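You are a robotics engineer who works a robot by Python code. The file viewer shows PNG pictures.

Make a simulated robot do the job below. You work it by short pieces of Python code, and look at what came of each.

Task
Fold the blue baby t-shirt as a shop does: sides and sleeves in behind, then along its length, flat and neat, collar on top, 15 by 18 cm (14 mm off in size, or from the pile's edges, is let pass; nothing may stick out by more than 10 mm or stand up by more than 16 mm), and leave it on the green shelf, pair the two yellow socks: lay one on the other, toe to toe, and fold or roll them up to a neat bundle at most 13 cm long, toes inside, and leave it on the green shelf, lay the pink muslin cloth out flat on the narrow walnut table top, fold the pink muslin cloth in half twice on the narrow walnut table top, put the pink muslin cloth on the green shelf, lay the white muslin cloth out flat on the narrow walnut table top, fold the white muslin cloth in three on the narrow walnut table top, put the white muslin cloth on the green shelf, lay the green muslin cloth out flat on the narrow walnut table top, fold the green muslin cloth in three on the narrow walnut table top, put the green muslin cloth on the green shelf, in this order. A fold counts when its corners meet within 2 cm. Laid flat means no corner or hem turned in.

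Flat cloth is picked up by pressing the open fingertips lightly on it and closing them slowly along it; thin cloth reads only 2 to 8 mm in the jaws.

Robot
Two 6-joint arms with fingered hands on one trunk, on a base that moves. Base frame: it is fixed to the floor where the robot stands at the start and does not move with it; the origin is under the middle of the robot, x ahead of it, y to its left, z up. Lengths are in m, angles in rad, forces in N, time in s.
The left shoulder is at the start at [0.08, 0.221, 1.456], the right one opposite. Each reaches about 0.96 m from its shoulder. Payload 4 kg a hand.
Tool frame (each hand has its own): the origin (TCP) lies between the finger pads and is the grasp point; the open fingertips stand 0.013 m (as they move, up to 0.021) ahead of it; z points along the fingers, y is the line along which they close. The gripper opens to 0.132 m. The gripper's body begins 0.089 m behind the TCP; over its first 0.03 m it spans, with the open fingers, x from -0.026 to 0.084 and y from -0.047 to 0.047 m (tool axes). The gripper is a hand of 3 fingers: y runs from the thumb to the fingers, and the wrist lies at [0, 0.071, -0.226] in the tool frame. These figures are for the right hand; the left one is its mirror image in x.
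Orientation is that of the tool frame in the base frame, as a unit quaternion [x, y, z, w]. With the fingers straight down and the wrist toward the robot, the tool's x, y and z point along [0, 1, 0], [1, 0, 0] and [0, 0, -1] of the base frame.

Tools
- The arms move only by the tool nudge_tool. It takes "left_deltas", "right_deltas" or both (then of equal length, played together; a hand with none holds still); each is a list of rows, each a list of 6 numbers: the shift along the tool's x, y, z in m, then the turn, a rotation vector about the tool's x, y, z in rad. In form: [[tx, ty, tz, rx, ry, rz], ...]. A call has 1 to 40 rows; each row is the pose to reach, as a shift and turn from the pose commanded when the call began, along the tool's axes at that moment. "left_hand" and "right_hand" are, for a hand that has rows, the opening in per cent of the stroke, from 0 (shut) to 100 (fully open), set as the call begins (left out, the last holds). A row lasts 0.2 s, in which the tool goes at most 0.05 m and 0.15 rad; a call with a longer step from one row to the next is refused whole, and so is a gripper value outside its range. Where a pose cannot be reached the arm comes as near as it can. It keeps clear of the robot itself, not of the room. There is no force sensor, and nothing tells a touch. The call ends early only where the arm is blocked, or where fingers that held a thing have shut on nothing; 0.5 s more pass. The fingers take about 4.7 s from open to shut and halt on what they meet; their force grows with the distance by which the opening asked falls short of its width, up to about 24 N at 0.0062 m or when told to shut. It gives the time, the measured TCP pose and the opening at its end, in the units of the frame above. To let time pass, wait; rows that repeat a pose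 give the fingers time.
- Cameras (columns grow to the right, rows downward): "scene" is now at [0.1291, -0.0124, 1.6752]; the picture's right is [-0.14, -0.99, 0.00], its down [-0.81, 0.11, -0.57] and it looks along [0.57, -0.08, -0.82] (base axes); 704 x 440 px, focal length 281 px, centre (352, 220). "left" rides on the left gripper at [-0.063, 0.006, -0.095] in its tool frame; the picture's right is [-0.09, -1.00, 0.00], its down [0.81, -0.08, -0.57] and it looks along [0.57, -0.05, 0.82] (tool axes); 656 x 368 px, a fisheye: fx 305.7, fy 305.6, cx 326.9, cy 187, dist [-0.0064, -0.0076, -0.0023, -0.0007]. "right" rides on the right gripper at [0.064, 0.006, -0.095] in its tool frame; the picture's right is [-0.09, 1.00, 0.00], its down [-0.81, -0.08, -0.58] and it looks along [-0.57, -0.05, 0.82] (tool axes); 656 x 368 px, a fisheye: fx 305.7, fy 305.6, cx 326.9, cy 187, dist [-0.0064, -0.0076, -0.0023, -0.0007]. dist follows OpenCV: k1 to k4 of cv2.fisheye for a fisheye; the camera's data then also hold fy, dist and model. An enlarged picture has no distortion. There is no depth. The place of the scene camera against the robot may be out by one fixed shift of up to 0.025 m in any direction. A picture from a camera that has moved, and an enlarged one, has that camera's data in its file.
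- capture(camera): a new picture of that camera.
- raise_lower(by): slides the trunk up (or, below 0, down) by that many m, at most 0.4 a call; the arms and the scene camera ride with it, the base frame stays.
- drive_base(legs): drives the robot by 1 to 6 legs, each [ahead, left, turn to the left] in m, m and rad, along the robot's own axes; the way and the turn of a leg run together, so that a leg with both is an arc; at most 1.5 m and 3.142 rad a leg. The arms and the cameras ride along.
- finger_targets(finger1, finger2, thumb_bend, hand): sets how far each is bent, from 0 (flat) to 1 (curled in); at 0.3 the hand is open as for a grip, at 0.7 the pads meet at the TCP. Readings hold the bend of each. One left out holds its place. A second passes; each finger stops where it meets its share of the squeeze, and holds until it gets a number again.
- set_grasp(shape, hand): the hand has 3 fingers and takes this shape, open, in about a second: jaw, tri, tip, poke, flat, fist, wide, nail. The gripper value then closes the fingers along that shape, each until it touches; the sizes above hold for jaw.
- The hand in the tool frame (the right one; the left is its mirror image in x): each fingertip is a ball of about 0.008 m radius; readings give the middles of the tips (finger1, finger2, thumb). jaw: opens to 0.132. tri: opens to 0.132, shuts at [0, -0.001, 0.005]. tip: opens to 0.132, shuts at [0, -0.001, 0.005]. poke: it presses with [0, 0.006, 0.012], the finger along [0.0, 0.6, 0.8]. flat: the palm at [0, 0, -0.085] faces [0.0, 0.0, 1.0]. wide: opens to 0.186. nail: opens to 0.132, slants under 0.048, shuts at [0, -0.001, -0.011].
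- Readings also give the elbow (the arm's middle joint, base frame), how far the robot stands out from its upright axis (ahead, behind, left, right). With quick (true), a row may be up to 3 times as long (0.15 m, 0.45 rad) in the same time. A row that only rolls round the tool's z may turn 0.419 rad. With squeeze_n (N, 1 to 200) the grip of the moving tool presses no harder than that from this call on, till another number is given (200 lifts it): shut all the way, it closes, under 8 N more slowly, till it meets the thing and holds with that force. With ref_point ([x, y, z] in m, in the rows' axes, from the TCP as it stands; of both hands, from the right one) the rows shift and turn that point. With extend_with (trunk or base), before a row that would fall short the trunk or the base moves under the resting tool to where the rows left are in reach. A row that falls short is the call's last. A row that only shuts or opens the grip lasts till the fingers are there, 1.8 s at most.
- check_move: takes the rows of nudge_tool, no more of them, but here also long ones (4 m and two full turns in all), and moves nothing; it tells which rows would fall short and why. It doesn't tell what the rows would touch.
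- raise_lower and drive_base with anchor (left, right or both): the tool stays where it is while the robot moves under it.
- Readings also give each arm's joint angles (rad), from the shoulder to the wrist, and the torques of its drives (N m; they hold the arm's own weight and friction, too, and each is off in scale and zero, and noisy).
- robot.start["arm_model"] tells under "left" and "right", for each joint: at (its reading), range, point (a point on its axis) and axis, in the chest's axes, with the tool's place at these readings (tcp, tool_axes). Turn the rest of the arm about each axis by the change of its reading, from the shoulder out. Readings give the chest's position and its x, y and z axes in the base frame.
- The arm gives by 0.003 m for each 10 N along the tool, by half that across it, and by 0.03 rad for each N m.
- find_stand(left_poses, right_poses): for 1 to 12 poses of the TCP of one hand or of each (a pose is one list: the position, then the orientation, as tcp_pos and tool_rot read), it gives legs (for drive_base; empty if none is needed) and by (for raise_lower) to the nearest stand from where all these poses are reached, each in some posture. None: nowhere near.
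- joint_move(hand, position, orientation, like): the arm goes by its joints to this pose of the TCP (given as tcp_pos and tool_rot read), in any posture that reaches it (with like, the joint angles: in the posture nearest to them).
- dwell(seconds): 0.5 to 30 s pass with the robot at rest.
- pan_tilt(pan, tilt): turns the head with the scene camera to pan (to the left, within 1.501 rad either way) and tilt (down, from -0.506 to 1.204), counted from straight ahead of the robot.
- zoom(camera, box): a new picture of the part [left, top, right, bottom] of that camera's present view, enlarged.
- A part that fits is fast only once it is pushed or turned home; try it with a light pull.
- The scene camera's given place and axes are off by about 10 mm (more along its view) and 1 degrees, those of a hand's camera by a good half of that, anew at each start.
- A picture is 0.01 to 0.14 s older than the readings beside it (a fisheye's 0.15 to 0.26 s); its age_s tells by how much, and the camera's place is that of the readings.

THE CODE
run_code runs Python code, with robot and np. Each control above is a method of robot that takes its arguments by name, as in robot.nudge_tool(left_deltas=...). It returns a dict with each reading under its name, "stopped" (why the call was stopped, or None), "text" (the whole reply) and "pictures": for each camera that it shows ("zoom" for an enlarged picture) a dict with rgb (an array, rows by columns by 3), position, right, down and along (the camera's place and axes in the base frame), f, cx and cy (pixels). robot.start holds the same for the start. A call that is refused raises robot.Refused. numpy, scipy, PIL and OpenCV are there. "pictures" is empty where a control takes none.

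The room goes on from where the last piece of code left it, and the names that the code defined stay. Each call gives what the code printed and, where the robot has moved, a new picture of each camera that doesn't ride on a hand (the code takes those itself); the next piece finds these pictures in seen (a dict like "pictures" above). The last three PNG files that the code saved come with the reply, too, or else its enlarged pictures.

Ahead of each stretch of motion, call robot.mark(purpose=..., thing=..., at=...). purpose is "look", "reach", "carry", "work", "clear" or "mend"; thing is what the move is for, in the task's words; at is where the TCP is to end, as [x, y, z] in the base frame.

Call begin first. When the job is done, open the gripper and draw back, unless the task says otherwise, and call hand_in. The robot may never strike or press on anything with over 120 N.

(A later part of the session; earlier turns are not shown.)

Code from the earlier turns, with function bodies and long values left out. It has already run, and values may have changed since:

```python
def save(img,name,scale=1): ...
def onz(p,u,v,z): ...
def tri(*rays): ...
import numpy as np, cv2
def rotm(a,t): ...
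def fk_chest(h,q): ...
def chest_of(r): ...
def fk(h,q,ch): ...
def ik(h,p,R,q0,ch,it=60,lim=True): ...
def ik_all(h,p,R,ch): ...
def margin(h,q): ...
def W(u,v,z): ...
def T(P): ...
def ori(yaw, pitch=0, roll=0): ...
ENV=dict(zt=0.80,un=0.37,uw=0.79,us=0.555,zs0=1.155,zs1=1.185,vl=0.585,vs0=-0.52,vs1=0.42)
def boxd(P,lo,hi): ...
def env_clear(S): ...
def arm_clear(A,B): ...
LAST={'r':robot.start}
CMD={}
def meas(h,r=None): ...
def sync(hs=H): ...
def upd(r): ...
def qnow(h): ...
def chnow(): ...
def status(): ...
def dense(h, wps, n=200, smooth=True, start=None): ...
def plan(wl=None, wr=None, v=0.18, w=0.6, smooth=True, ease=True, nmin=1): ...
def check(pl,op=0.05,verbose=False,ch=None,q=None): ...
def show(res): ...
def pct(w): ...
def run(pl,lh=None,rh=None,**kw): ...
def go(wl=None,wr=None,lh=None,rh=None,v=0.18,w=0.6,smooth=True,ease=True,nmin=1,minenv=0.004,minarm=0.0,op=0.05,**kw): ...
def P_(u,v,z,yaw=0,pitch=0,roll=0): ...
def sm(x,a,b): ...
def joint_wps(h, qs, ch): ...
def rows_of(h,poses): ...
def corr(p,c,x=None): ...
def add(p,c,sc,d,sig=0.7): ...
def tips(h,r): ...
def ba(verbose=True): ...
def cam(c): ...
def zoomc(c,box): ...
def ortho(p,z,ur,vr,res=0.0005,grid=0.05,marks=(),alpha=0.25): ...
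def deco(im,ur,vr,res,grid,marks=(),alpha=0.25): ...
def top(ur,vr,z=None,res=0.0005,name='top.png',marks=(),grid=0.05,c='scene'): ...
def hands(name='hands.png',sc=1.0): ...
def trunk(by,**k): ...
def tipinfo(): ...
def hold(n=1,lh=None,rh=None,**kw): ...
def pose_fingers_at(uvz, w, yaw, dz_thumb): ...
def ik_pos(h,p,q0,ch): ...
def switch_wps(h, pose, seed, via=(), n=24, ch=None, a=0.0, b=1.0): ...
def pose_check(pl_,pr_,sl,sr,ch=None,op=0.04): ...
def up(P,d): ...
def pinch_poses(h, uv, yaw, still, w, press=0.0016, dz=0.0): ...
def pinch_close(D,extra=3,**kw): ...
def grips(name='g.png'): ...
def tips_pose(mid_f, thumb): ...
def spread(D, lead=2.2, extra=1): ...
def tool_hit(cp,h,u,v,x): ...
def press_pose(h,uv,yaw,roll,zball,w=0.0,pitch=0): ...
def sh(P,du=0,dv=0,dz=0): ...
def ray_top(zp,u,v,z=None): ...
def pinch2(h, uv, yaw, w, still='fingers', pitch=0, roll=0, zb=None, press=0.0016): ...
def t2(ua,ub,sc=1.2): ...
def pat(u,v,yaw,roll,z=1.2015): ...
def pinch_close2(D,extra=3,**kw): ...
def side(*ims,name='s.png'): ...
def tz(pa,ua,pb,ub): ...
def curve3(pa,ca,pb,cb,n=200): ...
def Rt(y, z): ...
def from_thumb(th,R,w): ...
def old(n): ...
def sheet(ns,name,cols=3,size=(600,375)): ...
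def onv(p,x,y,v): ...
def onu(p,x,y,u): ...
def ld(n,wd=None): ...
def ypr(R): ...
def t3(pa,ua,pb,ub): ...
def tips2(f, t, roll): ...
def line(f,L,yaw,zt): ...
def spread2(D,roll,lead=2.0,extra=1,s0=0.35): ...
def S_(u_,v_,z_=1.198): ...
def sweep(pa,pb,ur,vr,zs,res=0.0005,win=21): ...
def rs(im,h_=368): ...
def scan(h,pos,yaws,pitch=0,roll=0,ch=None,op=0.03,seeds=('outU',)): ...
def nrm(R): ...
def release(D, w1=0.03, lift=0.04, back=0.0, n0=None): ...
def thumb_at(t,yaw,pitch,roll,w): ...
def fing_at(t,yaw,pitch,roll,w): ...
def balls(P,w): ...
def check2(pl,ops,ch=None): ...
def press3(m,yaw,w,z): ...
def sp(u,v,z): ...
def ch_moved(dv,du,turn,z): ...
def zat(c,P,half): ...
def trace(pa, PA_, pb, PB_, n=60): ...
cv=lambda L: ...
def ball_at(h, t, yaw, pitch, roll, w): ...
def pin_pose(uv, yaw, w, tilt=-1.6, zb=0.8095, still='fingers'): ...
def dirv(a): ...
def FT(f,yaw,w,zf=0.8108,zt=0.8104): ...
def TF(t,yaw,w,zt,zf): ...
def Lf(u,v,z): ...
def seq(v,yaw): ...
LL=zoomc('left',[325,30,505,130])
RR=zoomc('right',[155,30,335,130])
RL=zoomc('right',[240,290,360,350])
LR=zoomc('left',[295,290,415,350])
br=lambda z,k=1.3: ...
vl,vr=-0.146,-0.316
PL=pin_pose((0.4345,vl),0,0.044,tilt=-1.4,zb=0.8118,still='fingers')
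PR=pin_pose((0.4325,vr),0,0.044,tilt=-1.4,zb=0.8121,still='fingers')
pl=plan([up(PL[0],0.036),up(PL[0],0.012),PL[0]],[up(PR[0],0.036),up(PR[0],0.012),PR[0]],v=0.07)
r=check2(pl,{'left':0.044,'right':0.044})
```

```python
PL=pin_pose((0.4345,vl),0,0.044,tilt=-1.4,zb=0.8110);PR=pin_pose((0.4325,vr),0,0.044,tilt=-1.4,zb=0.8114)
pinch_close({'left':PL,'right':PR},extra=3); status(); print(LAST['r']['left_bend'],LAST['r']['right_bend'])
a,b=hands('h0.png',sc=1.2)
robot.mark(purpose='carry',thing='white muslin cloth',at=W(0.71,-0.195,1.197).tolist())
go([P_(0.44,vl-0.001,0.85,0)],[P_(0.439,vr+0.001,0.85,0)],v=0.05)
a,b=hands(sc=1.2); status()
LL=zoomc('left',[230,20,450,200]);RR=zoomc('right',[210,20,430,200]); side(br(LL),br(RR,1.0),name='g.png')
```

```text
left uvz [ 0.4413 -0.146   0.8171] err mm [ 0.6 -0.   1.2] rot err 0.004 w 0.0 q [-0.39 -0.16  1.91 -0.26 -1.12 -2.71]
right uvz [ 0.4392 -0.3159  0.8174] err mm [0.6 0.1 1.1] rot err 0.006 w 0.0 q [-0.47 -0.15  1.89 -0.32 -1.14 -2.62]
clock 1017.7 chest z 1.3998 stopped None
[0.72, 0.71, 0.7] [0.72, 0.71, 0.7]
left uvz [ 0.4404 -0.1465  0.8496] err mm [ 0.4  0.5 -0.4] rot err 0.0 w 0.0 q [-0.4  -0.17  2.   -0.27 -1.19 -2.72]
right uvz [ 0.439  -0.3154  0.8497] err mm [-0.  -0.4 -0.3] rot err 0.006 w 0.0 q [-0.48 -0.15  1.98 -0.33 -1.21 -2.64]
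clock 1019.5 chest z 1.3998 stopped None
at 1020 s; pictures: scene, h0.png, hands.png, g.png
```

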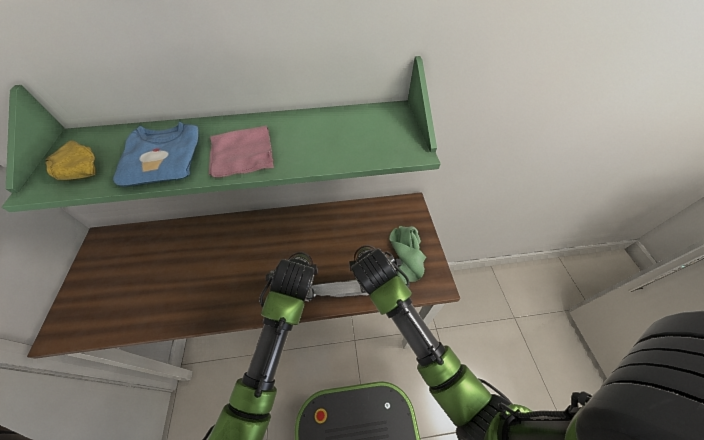

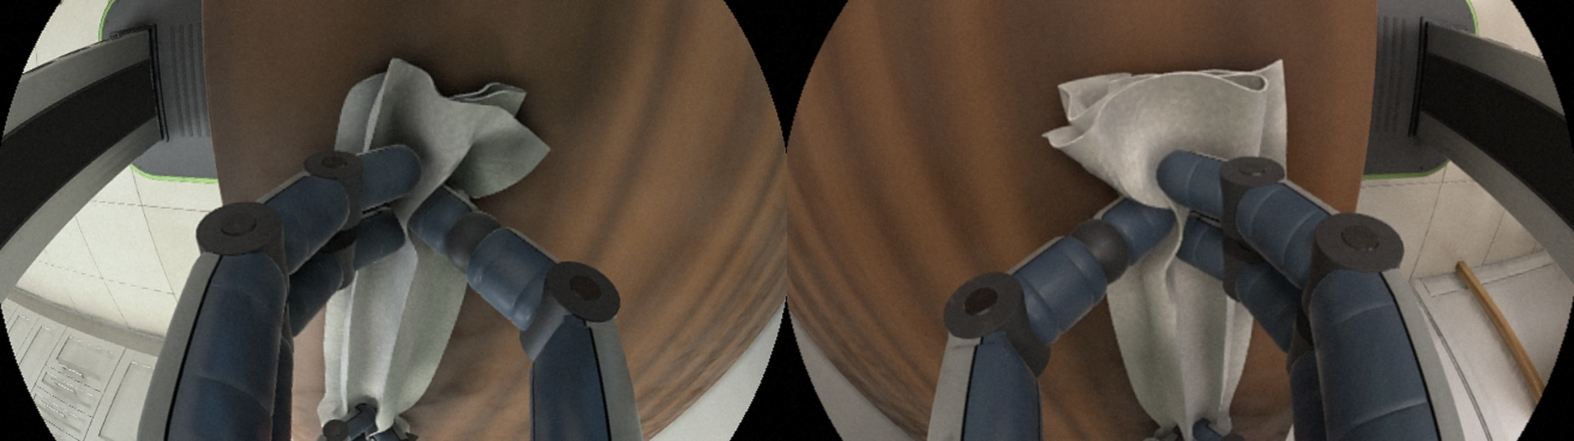

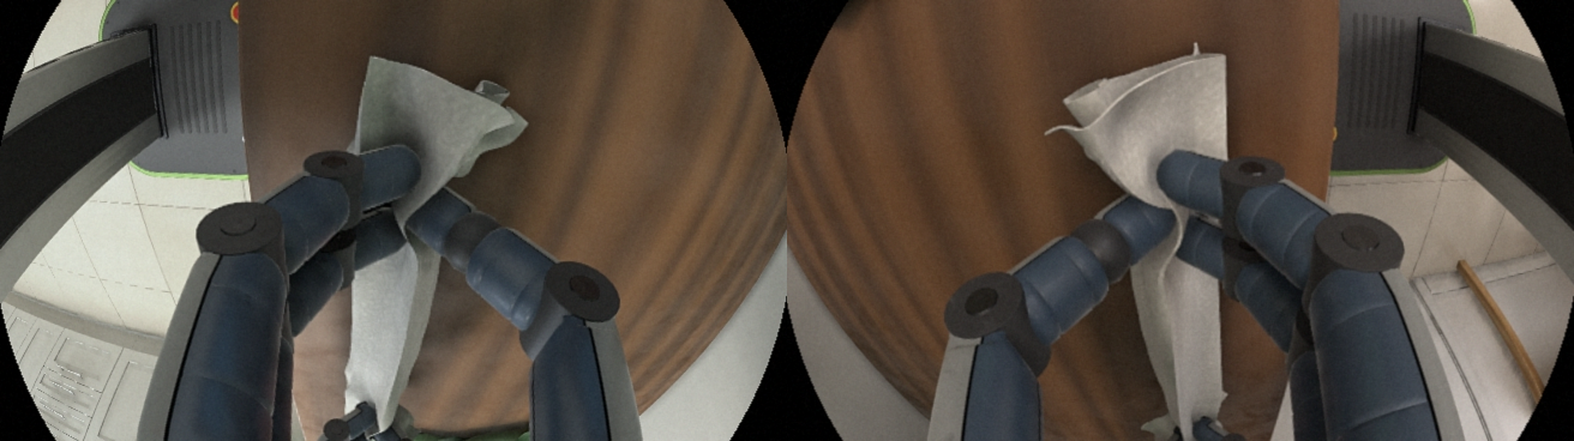

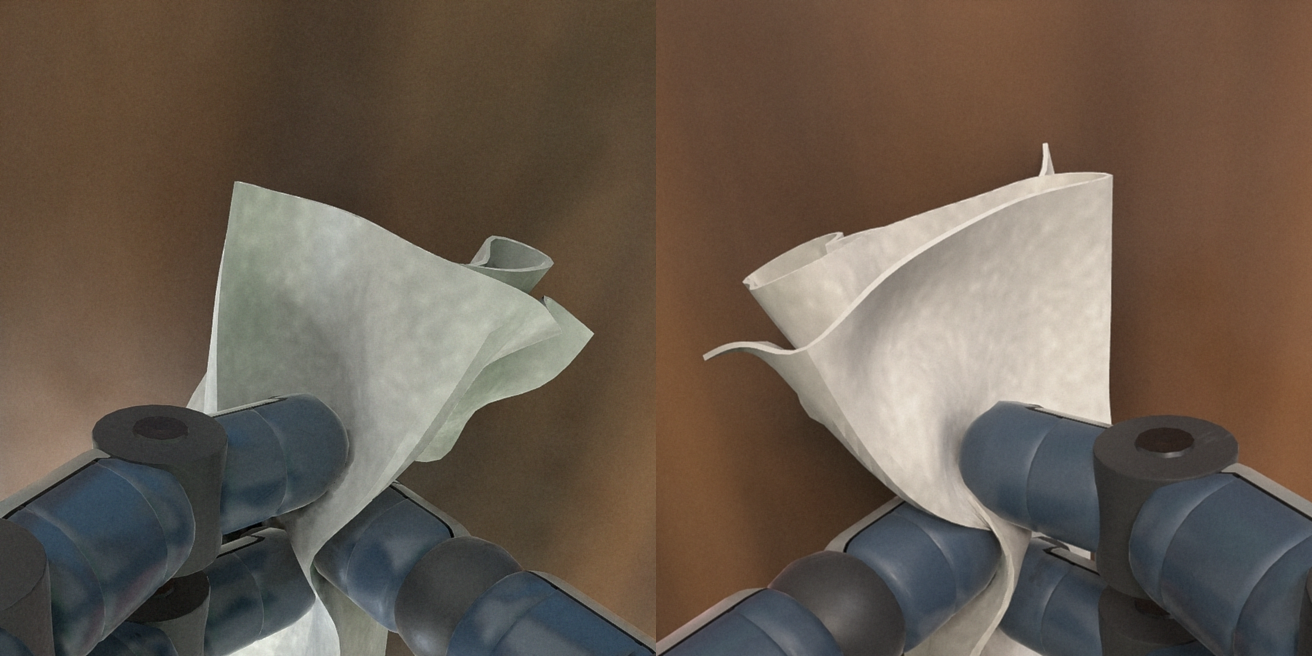

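```python
vl,vr=-0.196,-0.364
pl=plan([P_(0.445,-0.165,0.93,0),P_(0.455,vl,1.045,0)],[P_(0.445,-0.333,0.93,0),P_(0.455,vr,1.045,0)],v=0.16); r=check2(pl,{'left':0.0,'right':0.0})
if r[0]<0.002 and r[1]>0.002 and r[2]>0.005:
    run(pl); trunk(0.182); status(); a,b=hands(sc=1.2)
    zs=top((0.52,0.83),(-0.52,0.05),z=1.184,res=0.0005)
```

```text
ik 0.0 mar 0.07 (0.048, 'palm', 'shelf', 'left', 8) (0.06, 'wrist', 'wrist', 7) 9 {'left': [-0.51, 0.16, 2.26, -0.33, -1.79, -2.81], 'right': [-0.32, 0.1, 2.35, -0.21, -1.78, -2.93]}
left uvz [ 0.4547 -0.1966  1.2258] err mm [0. 0. 0.] rot err 0.0 w 0.0 q [-0.52  0.16  2.27 -0.33 -1.79 -2.8 ]
right uvz [ 0.455  -0.3649  1.2255] err mm [0. 0. 0.] rot err 0.0 w 0.0 q [-0.32  0.09  2.37 -0.22 -1.78 -2.94]
clock 1024.7 chest z 1.582 stopped None
at 1025 s; pictures: scene, hands.png, top.png
```

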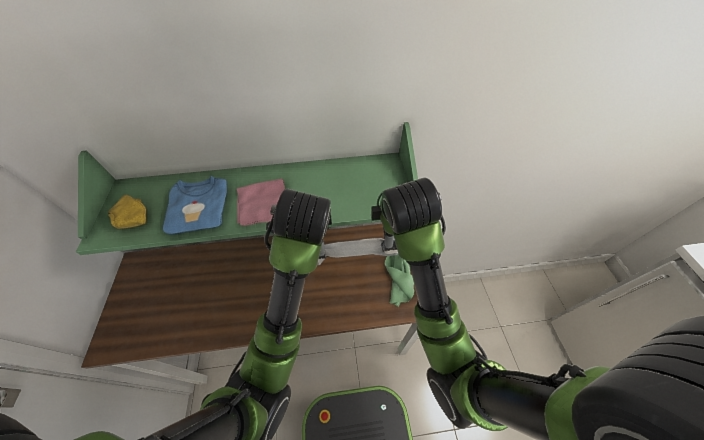

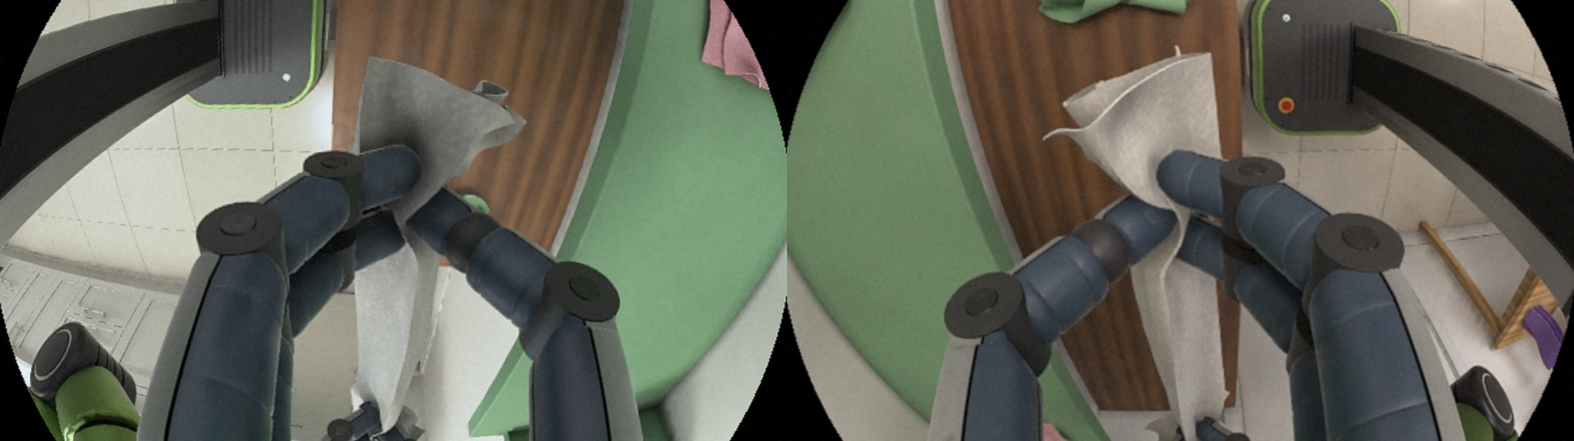

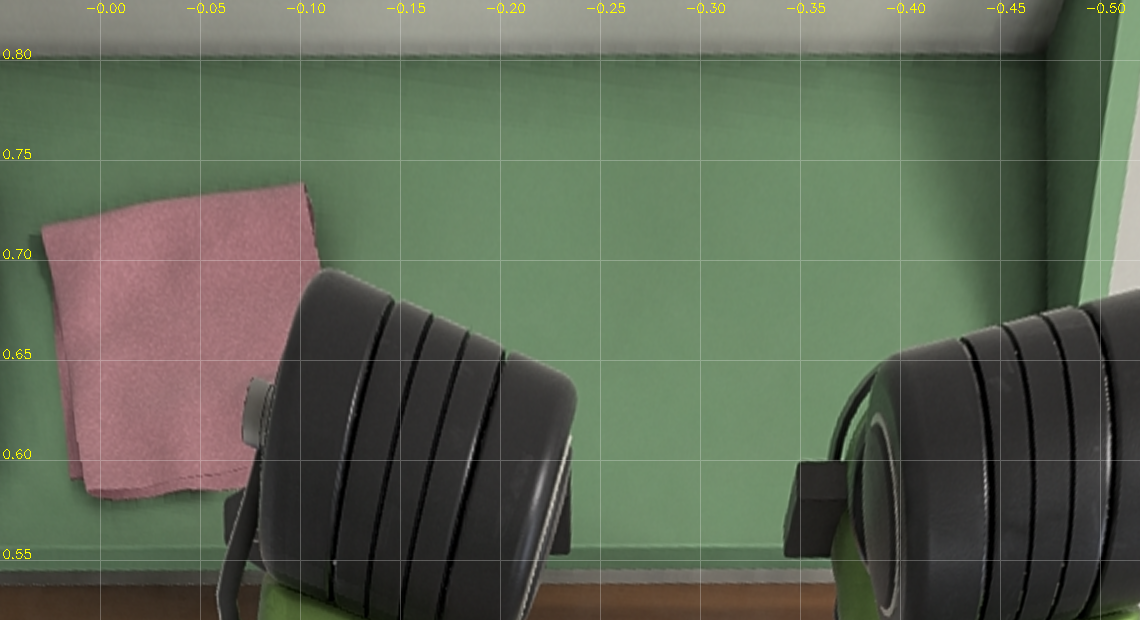

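```python
za=zoomc('left',[270,200,380,368]);zb=zoomc('right',[270,200,380,368]); side(br(za),br(zb,1.1),name='a.png')
zp=zoomc('left',[570,0,650,80]); zs=zoomc('scene',[315,225,400,270]); side(br(zp,1.2),name='b.png'); save(zs['rgb'],'c.png')
```

```text
at 1025 s; pictures: a.png, b.png, c.png
```

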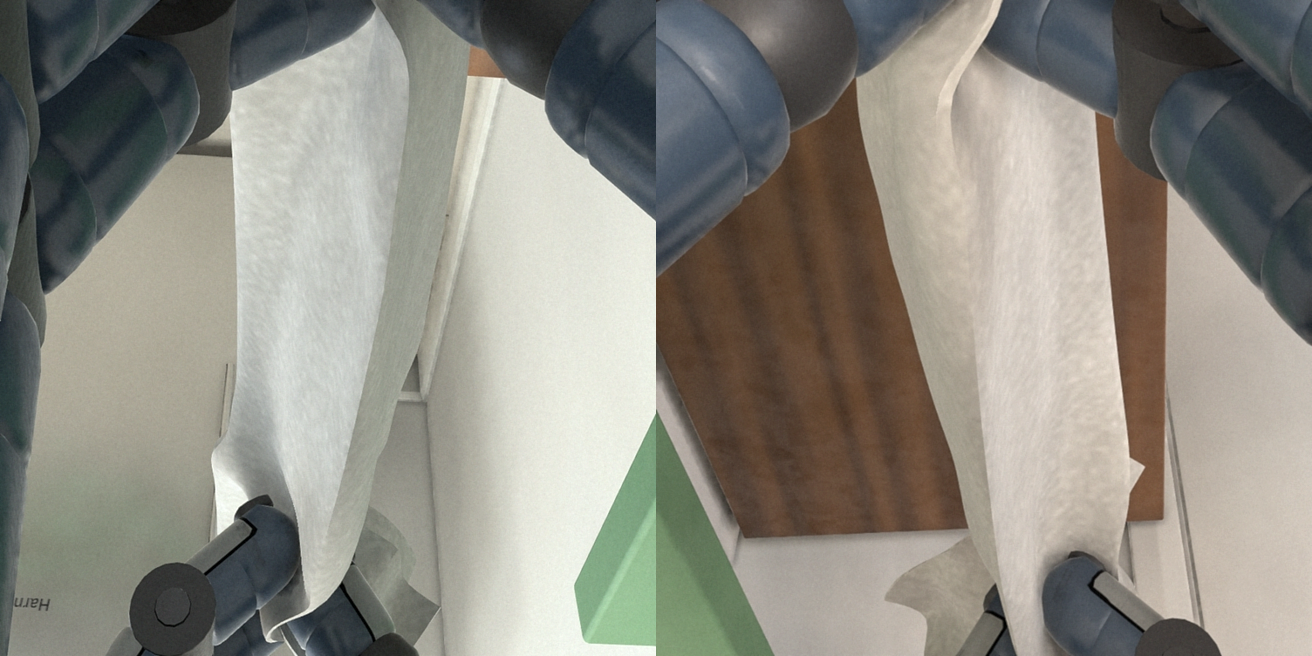

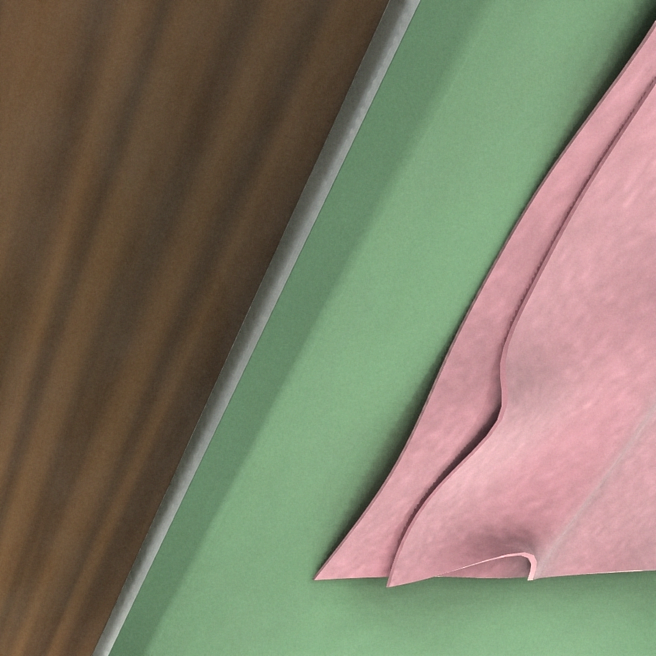

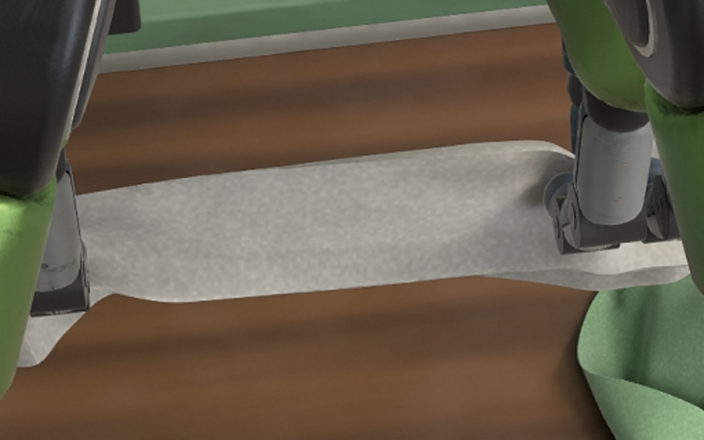

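```python
ENV['vs0']=-0.493
SL=pin_pose((0.684,vl),0,0.0,tilt=-1.2,zb=1.1908)[1];SR=pin_pose((0.684,vr),-1.5,0.0,tilt=-1.2,zb=1.1908)[1]
wl=[P_(0.52,vl,1.252,0),P_(0.63,vl,1.252,0),P_(0.680,vl,1.232,0),P_(0.686,vl,1.214,0,-1)]
wr=[P_(0.52,vr,1.252,-1),P_(0.63,vr,1.252,-1.5),P_(0.680,vr,1.232,-1.5),P_(0.686,vr,1.214,-1.5,-1)]
pl=plan(wl,wr,v=0.13); r=check2(pl,{'left':0.0,'right':0.0})
if r[0]<0.002 and r[1]>0.002 and r[2]>0.005:
    run(pl); a,b=hands('h0.png',sc=1.2)
    go([SL],[SR],v=0.025,op=0.0); status(); tipinfo(); a,b=hands(sc=1.2)
```

```text
ik 0.0 mar 0.04 (0.021, 'cam', 'brR', 'right', 11) (0.058, 'wrist', 'wrist', 7) 12 {'left': [-0.31, 0.63, 1.46, -0.19, -1.44, -2.88], 'right': [-0.19, 0.59, 1.55, -0.14, -1.46, -2.96]}
left uvz [ 0.6898 -0.1957  1.1993] err mm [-0.3  0.3  3.6] rot err 0.01 w 0.0 q [-0.31  0.61  1.46 -0.2  -1.41 -2.87]
right uvz [ 0.6897 -0.3644  1.1991] err mm [-0.4 -0.2  3.4] rot err 0.007 w 0.0 q [-0.18  0.56  1.54 -0.14 -1.43 -2.95]
clock 1030.1 chest z 1.5819 stopped None
left tips uvz [[0.686, -0.1833, 1.1939], [0.6848, -0.2074, 1.1942], [0.6972, -0.1954, 1.1953]] bend [0.72, 0.71, 0.7] tq [1.11, 17.85, -0.19, 7.46, -0.59, 0.43, -0.18]
right tips uvz [[0.6867, -0.377, 1.1939], [0.6863, -0.3529, 1.1928], [0.6979, -0.3649, 1.1947]] bend [0.72, 0.71, 0.7] tq [-0.2, 19.35, -0.04, 6.65, -0.39, 0.24, -0.22]
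at 1030 s; pictures: scene, h0.png, hands.png
```

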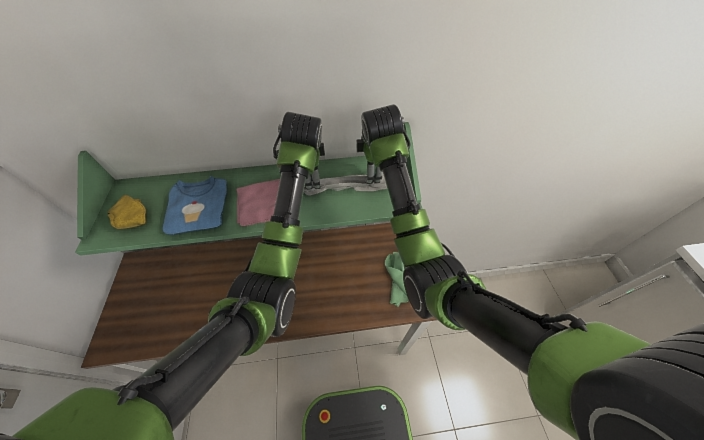

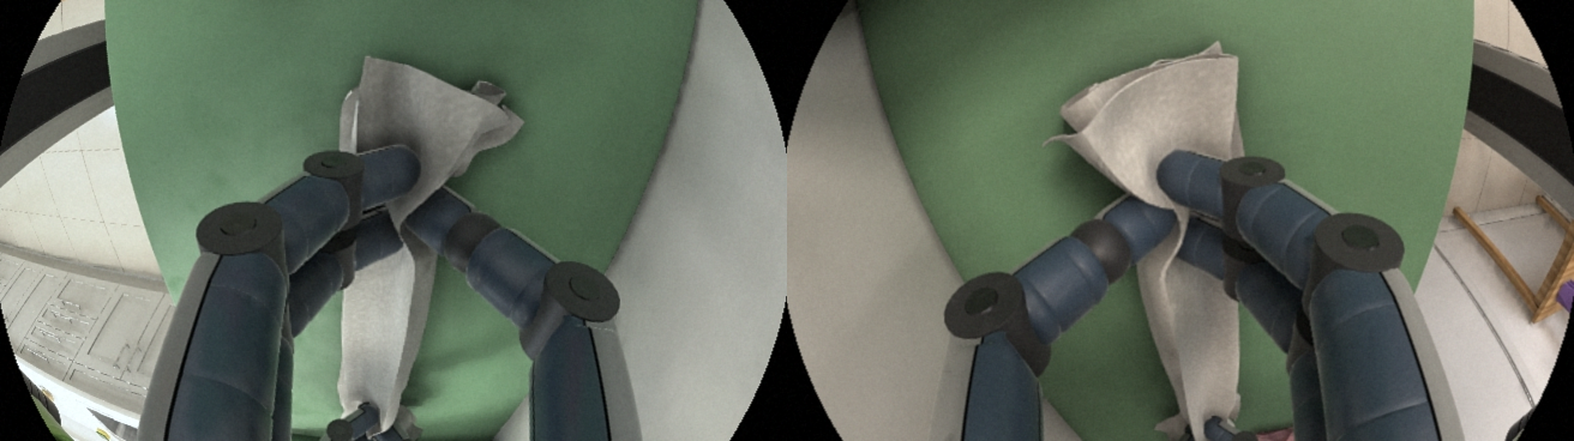

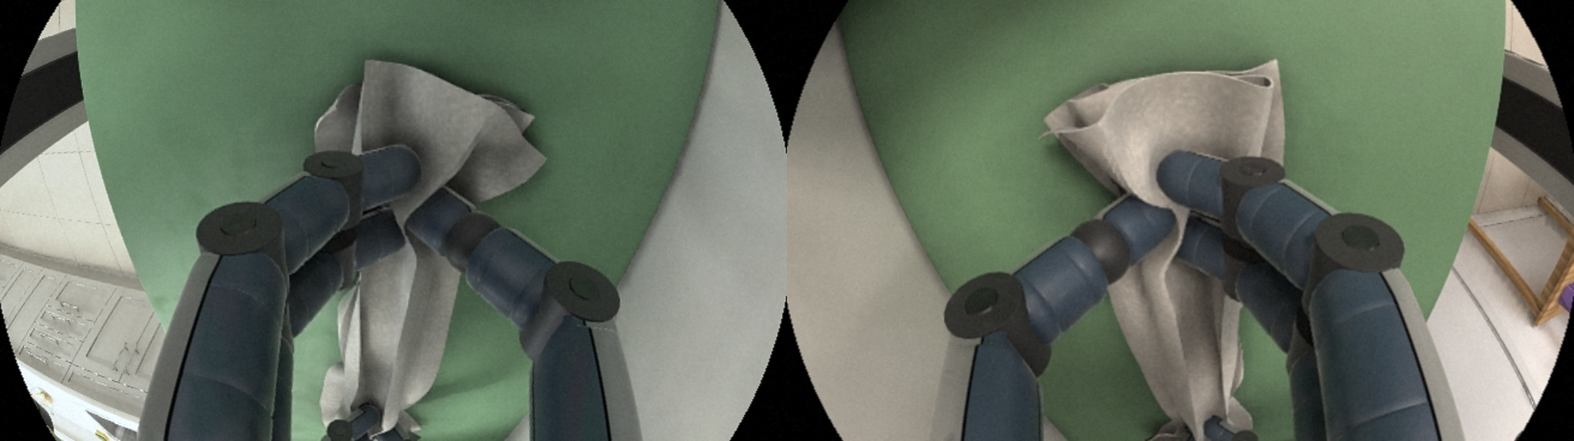

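```python
zs=zoomc('scene',[300,160,395,205]); save(zs['rgb'],'c.png',1.8)
za=zoomc('left',[250,200,400,368]);zb=zoomc('right',[250,200,400,368]); side(br(za),br(zb,1.1),name='a.png')
```

```text
at 1030 s; pictures: c.png, a.png
```

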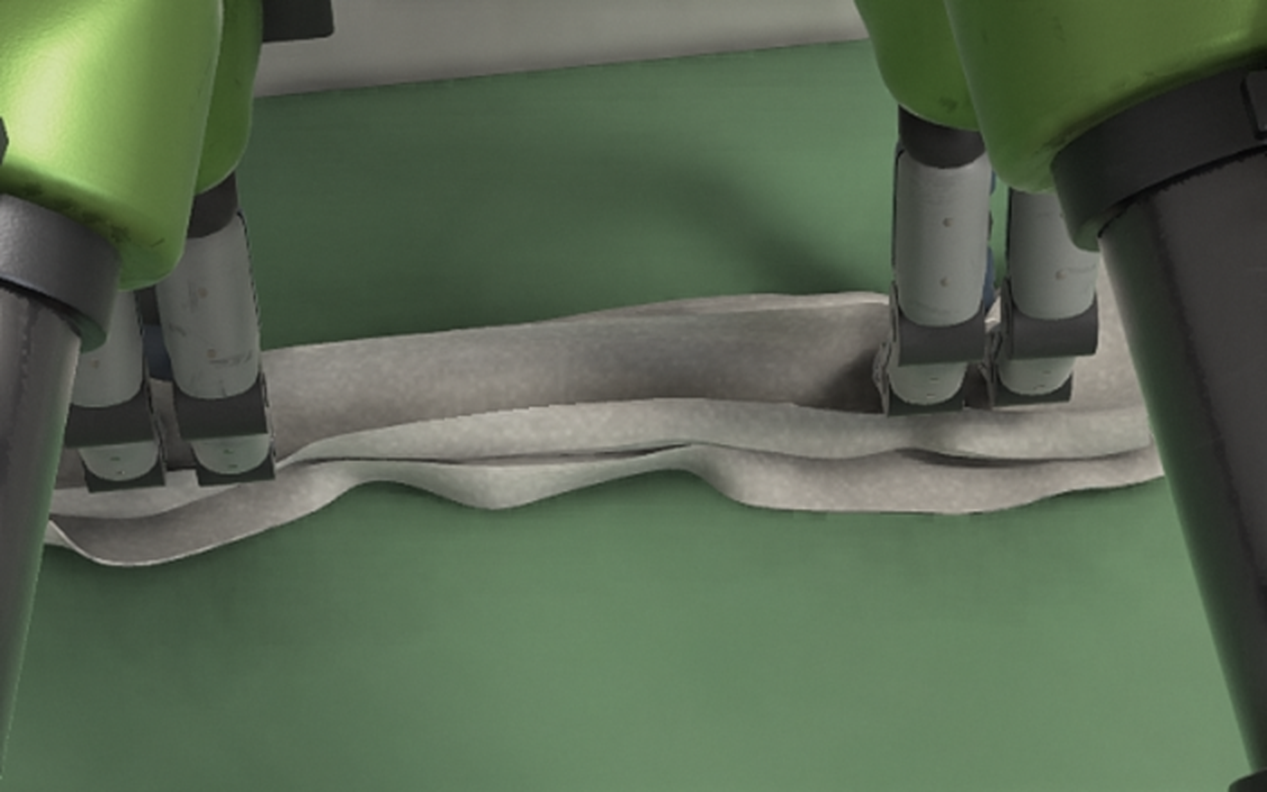

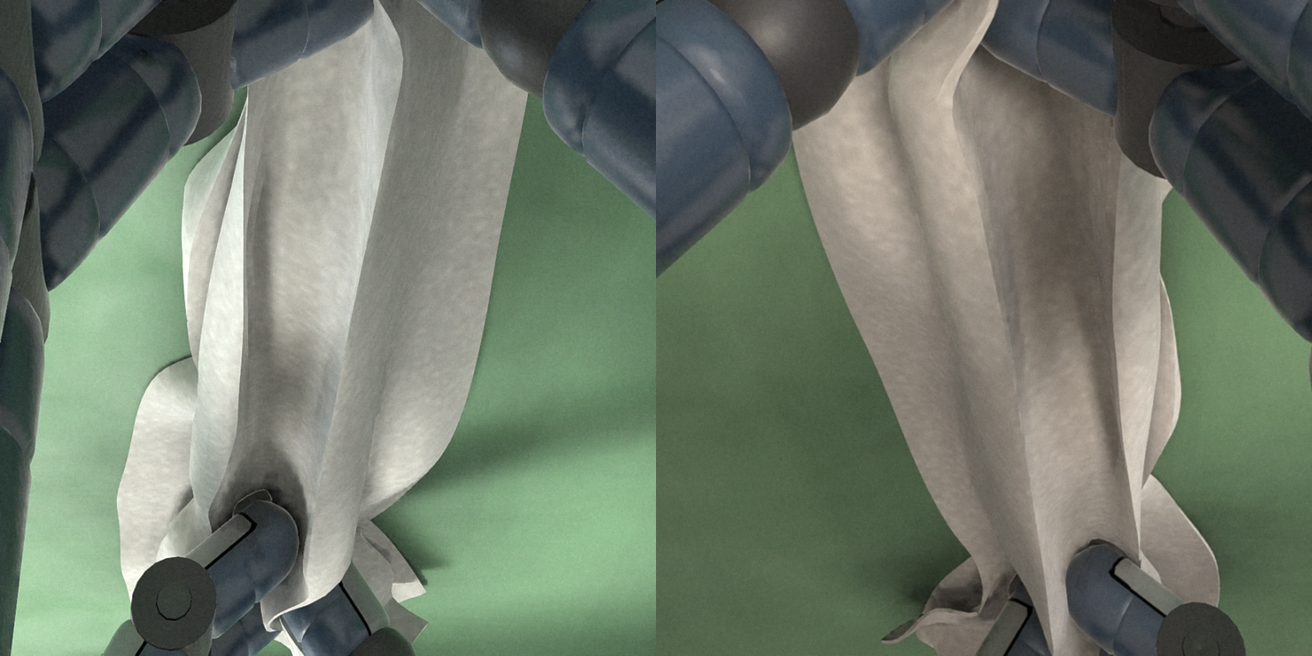

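```python
robot.mark(purpose='carry',thing='white muslin cloth',at=W(0.716,vl,1.197).tolist())
fl=np.array([0.6845,vl]);fr=np.array([0.6845,vr])
Dd={'left':FT(fl,0,0.0,1.1922,1.1918)+FT(fl+[0.001,0.001],0,0.046,1.1922,1.1918),'right':FT(fr,-1.5,0.0,1.1922,1.1918)+FT(fr+[0.001,-0.001],-1.5,0.046,1.1922,1.1918)}
spread2(Dd,{'left':0,'right':0},lead=1.0,extra=1)
status(); a,b=hands(sc=1.2); zs=zoomc('scene',[290,150,400,205]); save(zs['rgb'],'c.png',1.8)
```

```text
left uvz [ 0.7164 -0.1939  1.1989] err mm [-0.2  1.1  2.4] rot err 0.001 w 0.0467 q [-0.3   0.68  1.34 -0.18 -1.36 -2.88]
right uvz [ 0.7158 -0.3666  1.1984] err mm [-0.8 -0.8  1.9] rot err 0.005 w 0.0464 q [-0.17  0.63  1.42 -0.13 -1.39 -2.96]
clock 1032.5 chest z 1.5818 stopped None
at 1032 s; pictures: scene, hands.png, c.png
```

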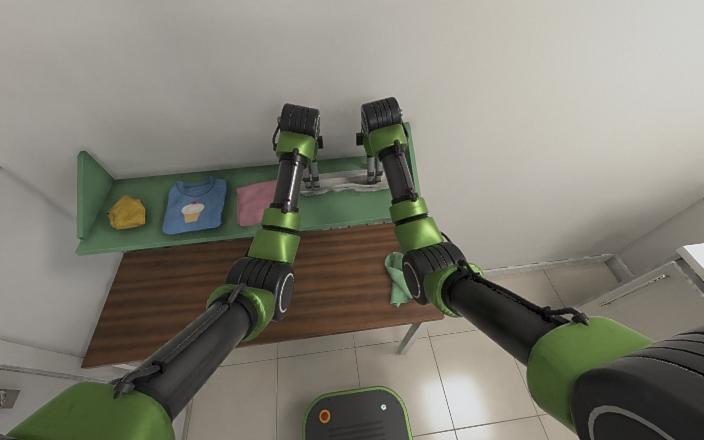

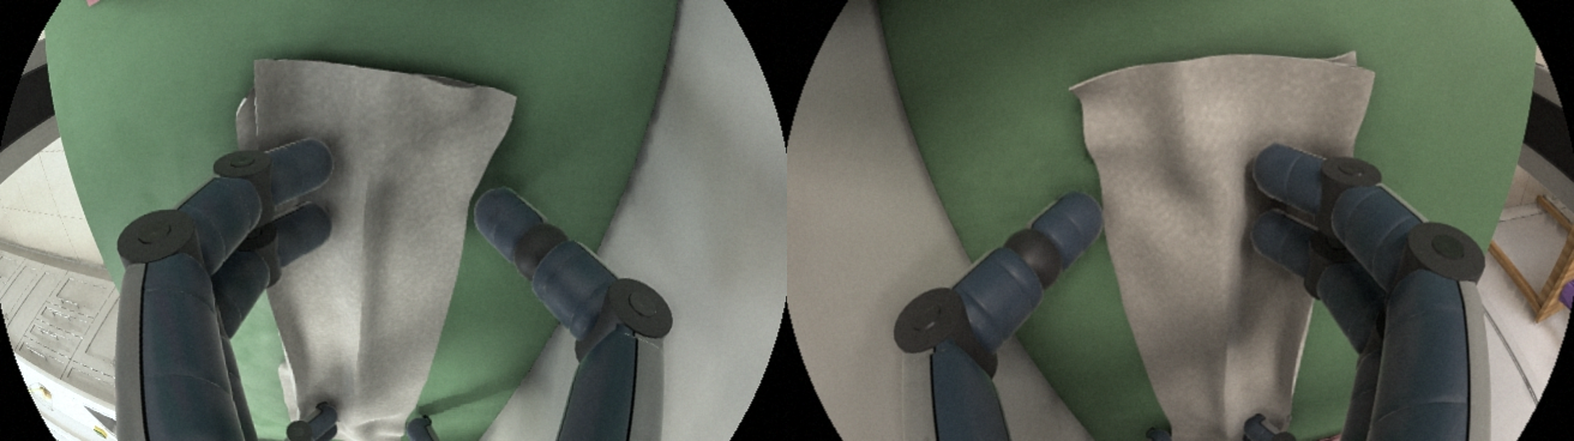

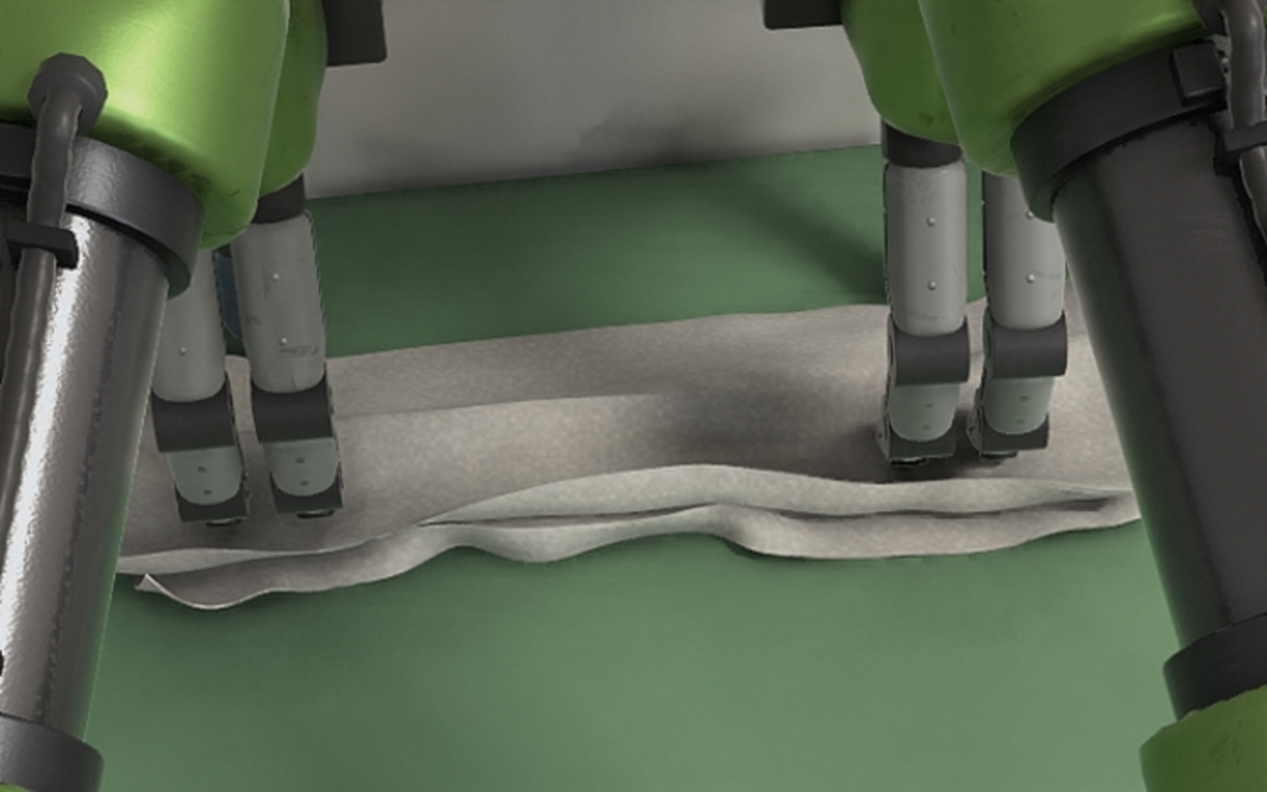

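```python
robot.mark(purpose='clear',thing='white muslin cloth',at=W(0.66,vl,1.255).tolist())
go([up(CMD['left'],0.022),P_(0.695,vl,1.245,0),P_(0.66,vl,1.255,0)],[up(CMD['right'],0.022),P_(0.695,vr,1.245,-1.5),P_(0.66,vr,1.255,-1.5)],v=0.08,op=0.046,minenv=0.0)
a,b=hands(sc=1.2)
ia=ortho(a,1.187,(0.63,0.79),(-0.29,-0.12),res=0.00025,grid=0.02);ib=ortho(b,1.187,(0.63,0.79),(-0.44,-0.27),res=0.00025,grid=0.02)
side(ia,ib)
zs=zoomc('scene',[290,150,400,205]); save(zs['rgb'],'c.png',1.8)
```

```text
at 1035 s; pictures: scene, hands.png, s.png, c.png
```

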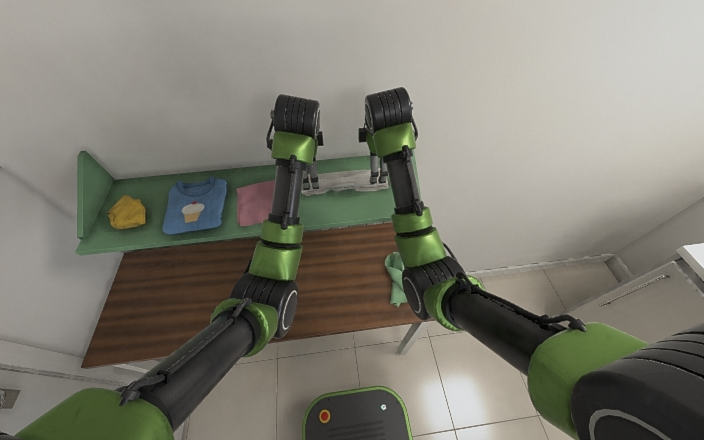

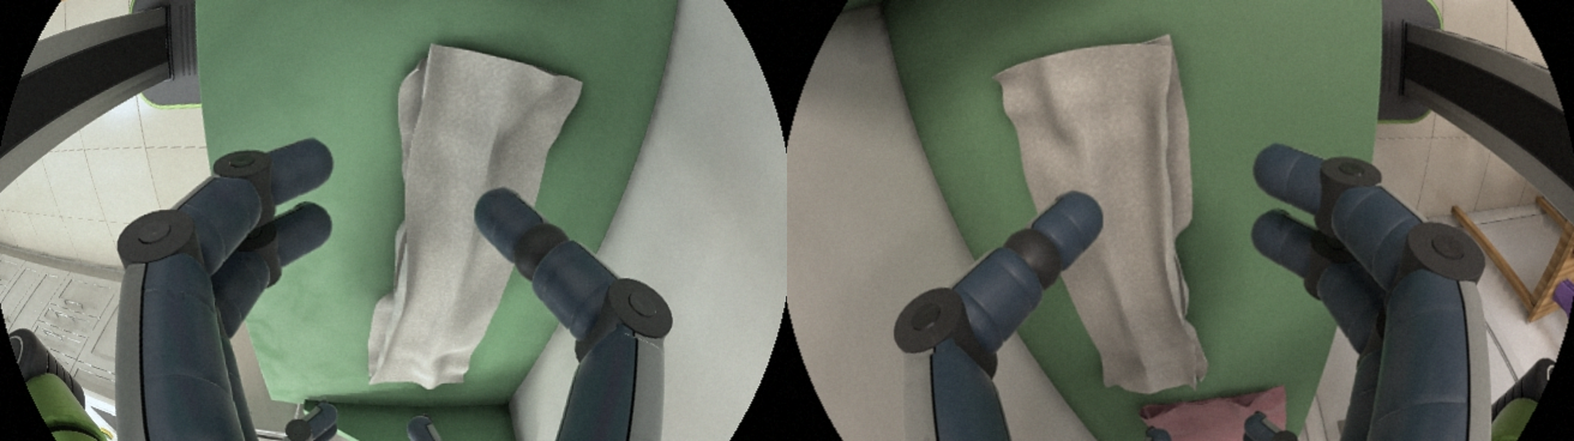

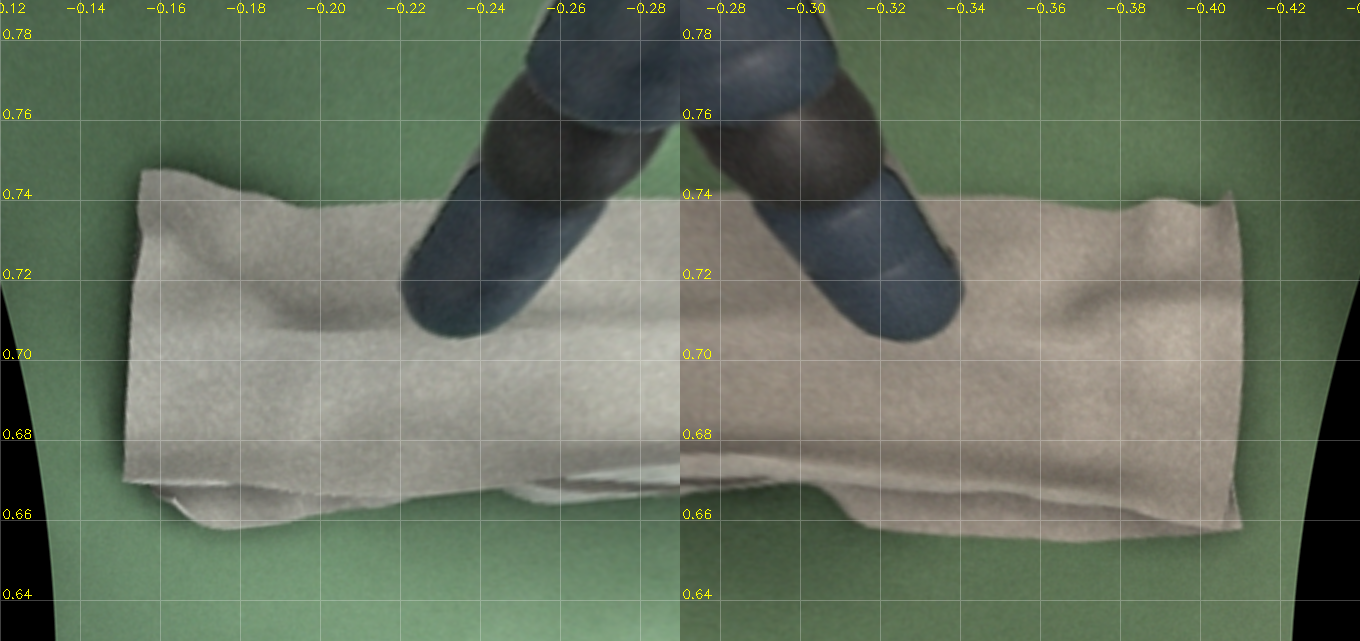

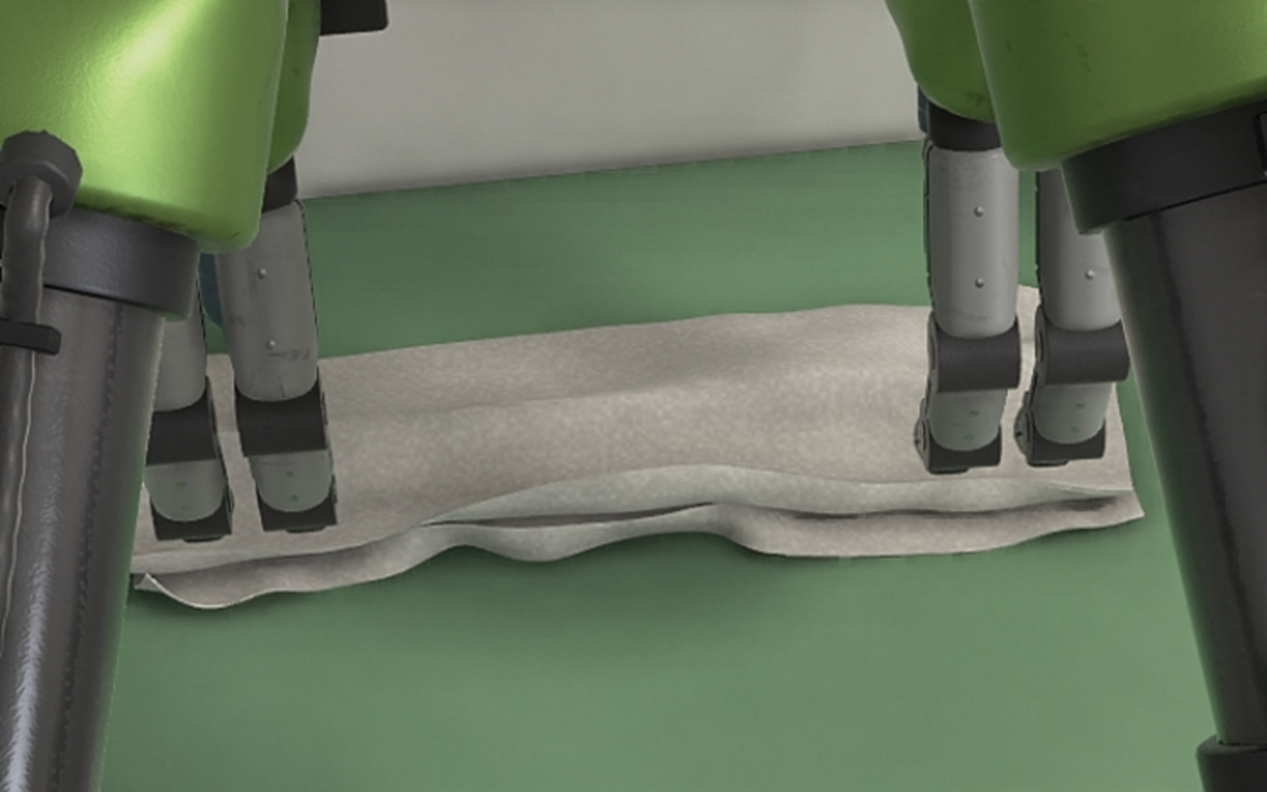

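```python
LL=zoomc('left',[325,10,495,130]);RR=zoomc('right',[165,10,345,130])
RL=zoomc('right',[250,280,370,345]);LR=zoomc('left',[295,280,410,345])
side(br(LL,1.4),br(RL,1.3),name='a.png');side(br(RR,1.4),br(LR,1.3),name='b.png')
zp=zoomc('right',[285,315,425,368]); save(np.ascontiguousarray(br(zp,1.7)[::-1,::-1]),'c.png',1.6)
```

```text
at 1035 s; pictures: a.png, b.png, c.png
```

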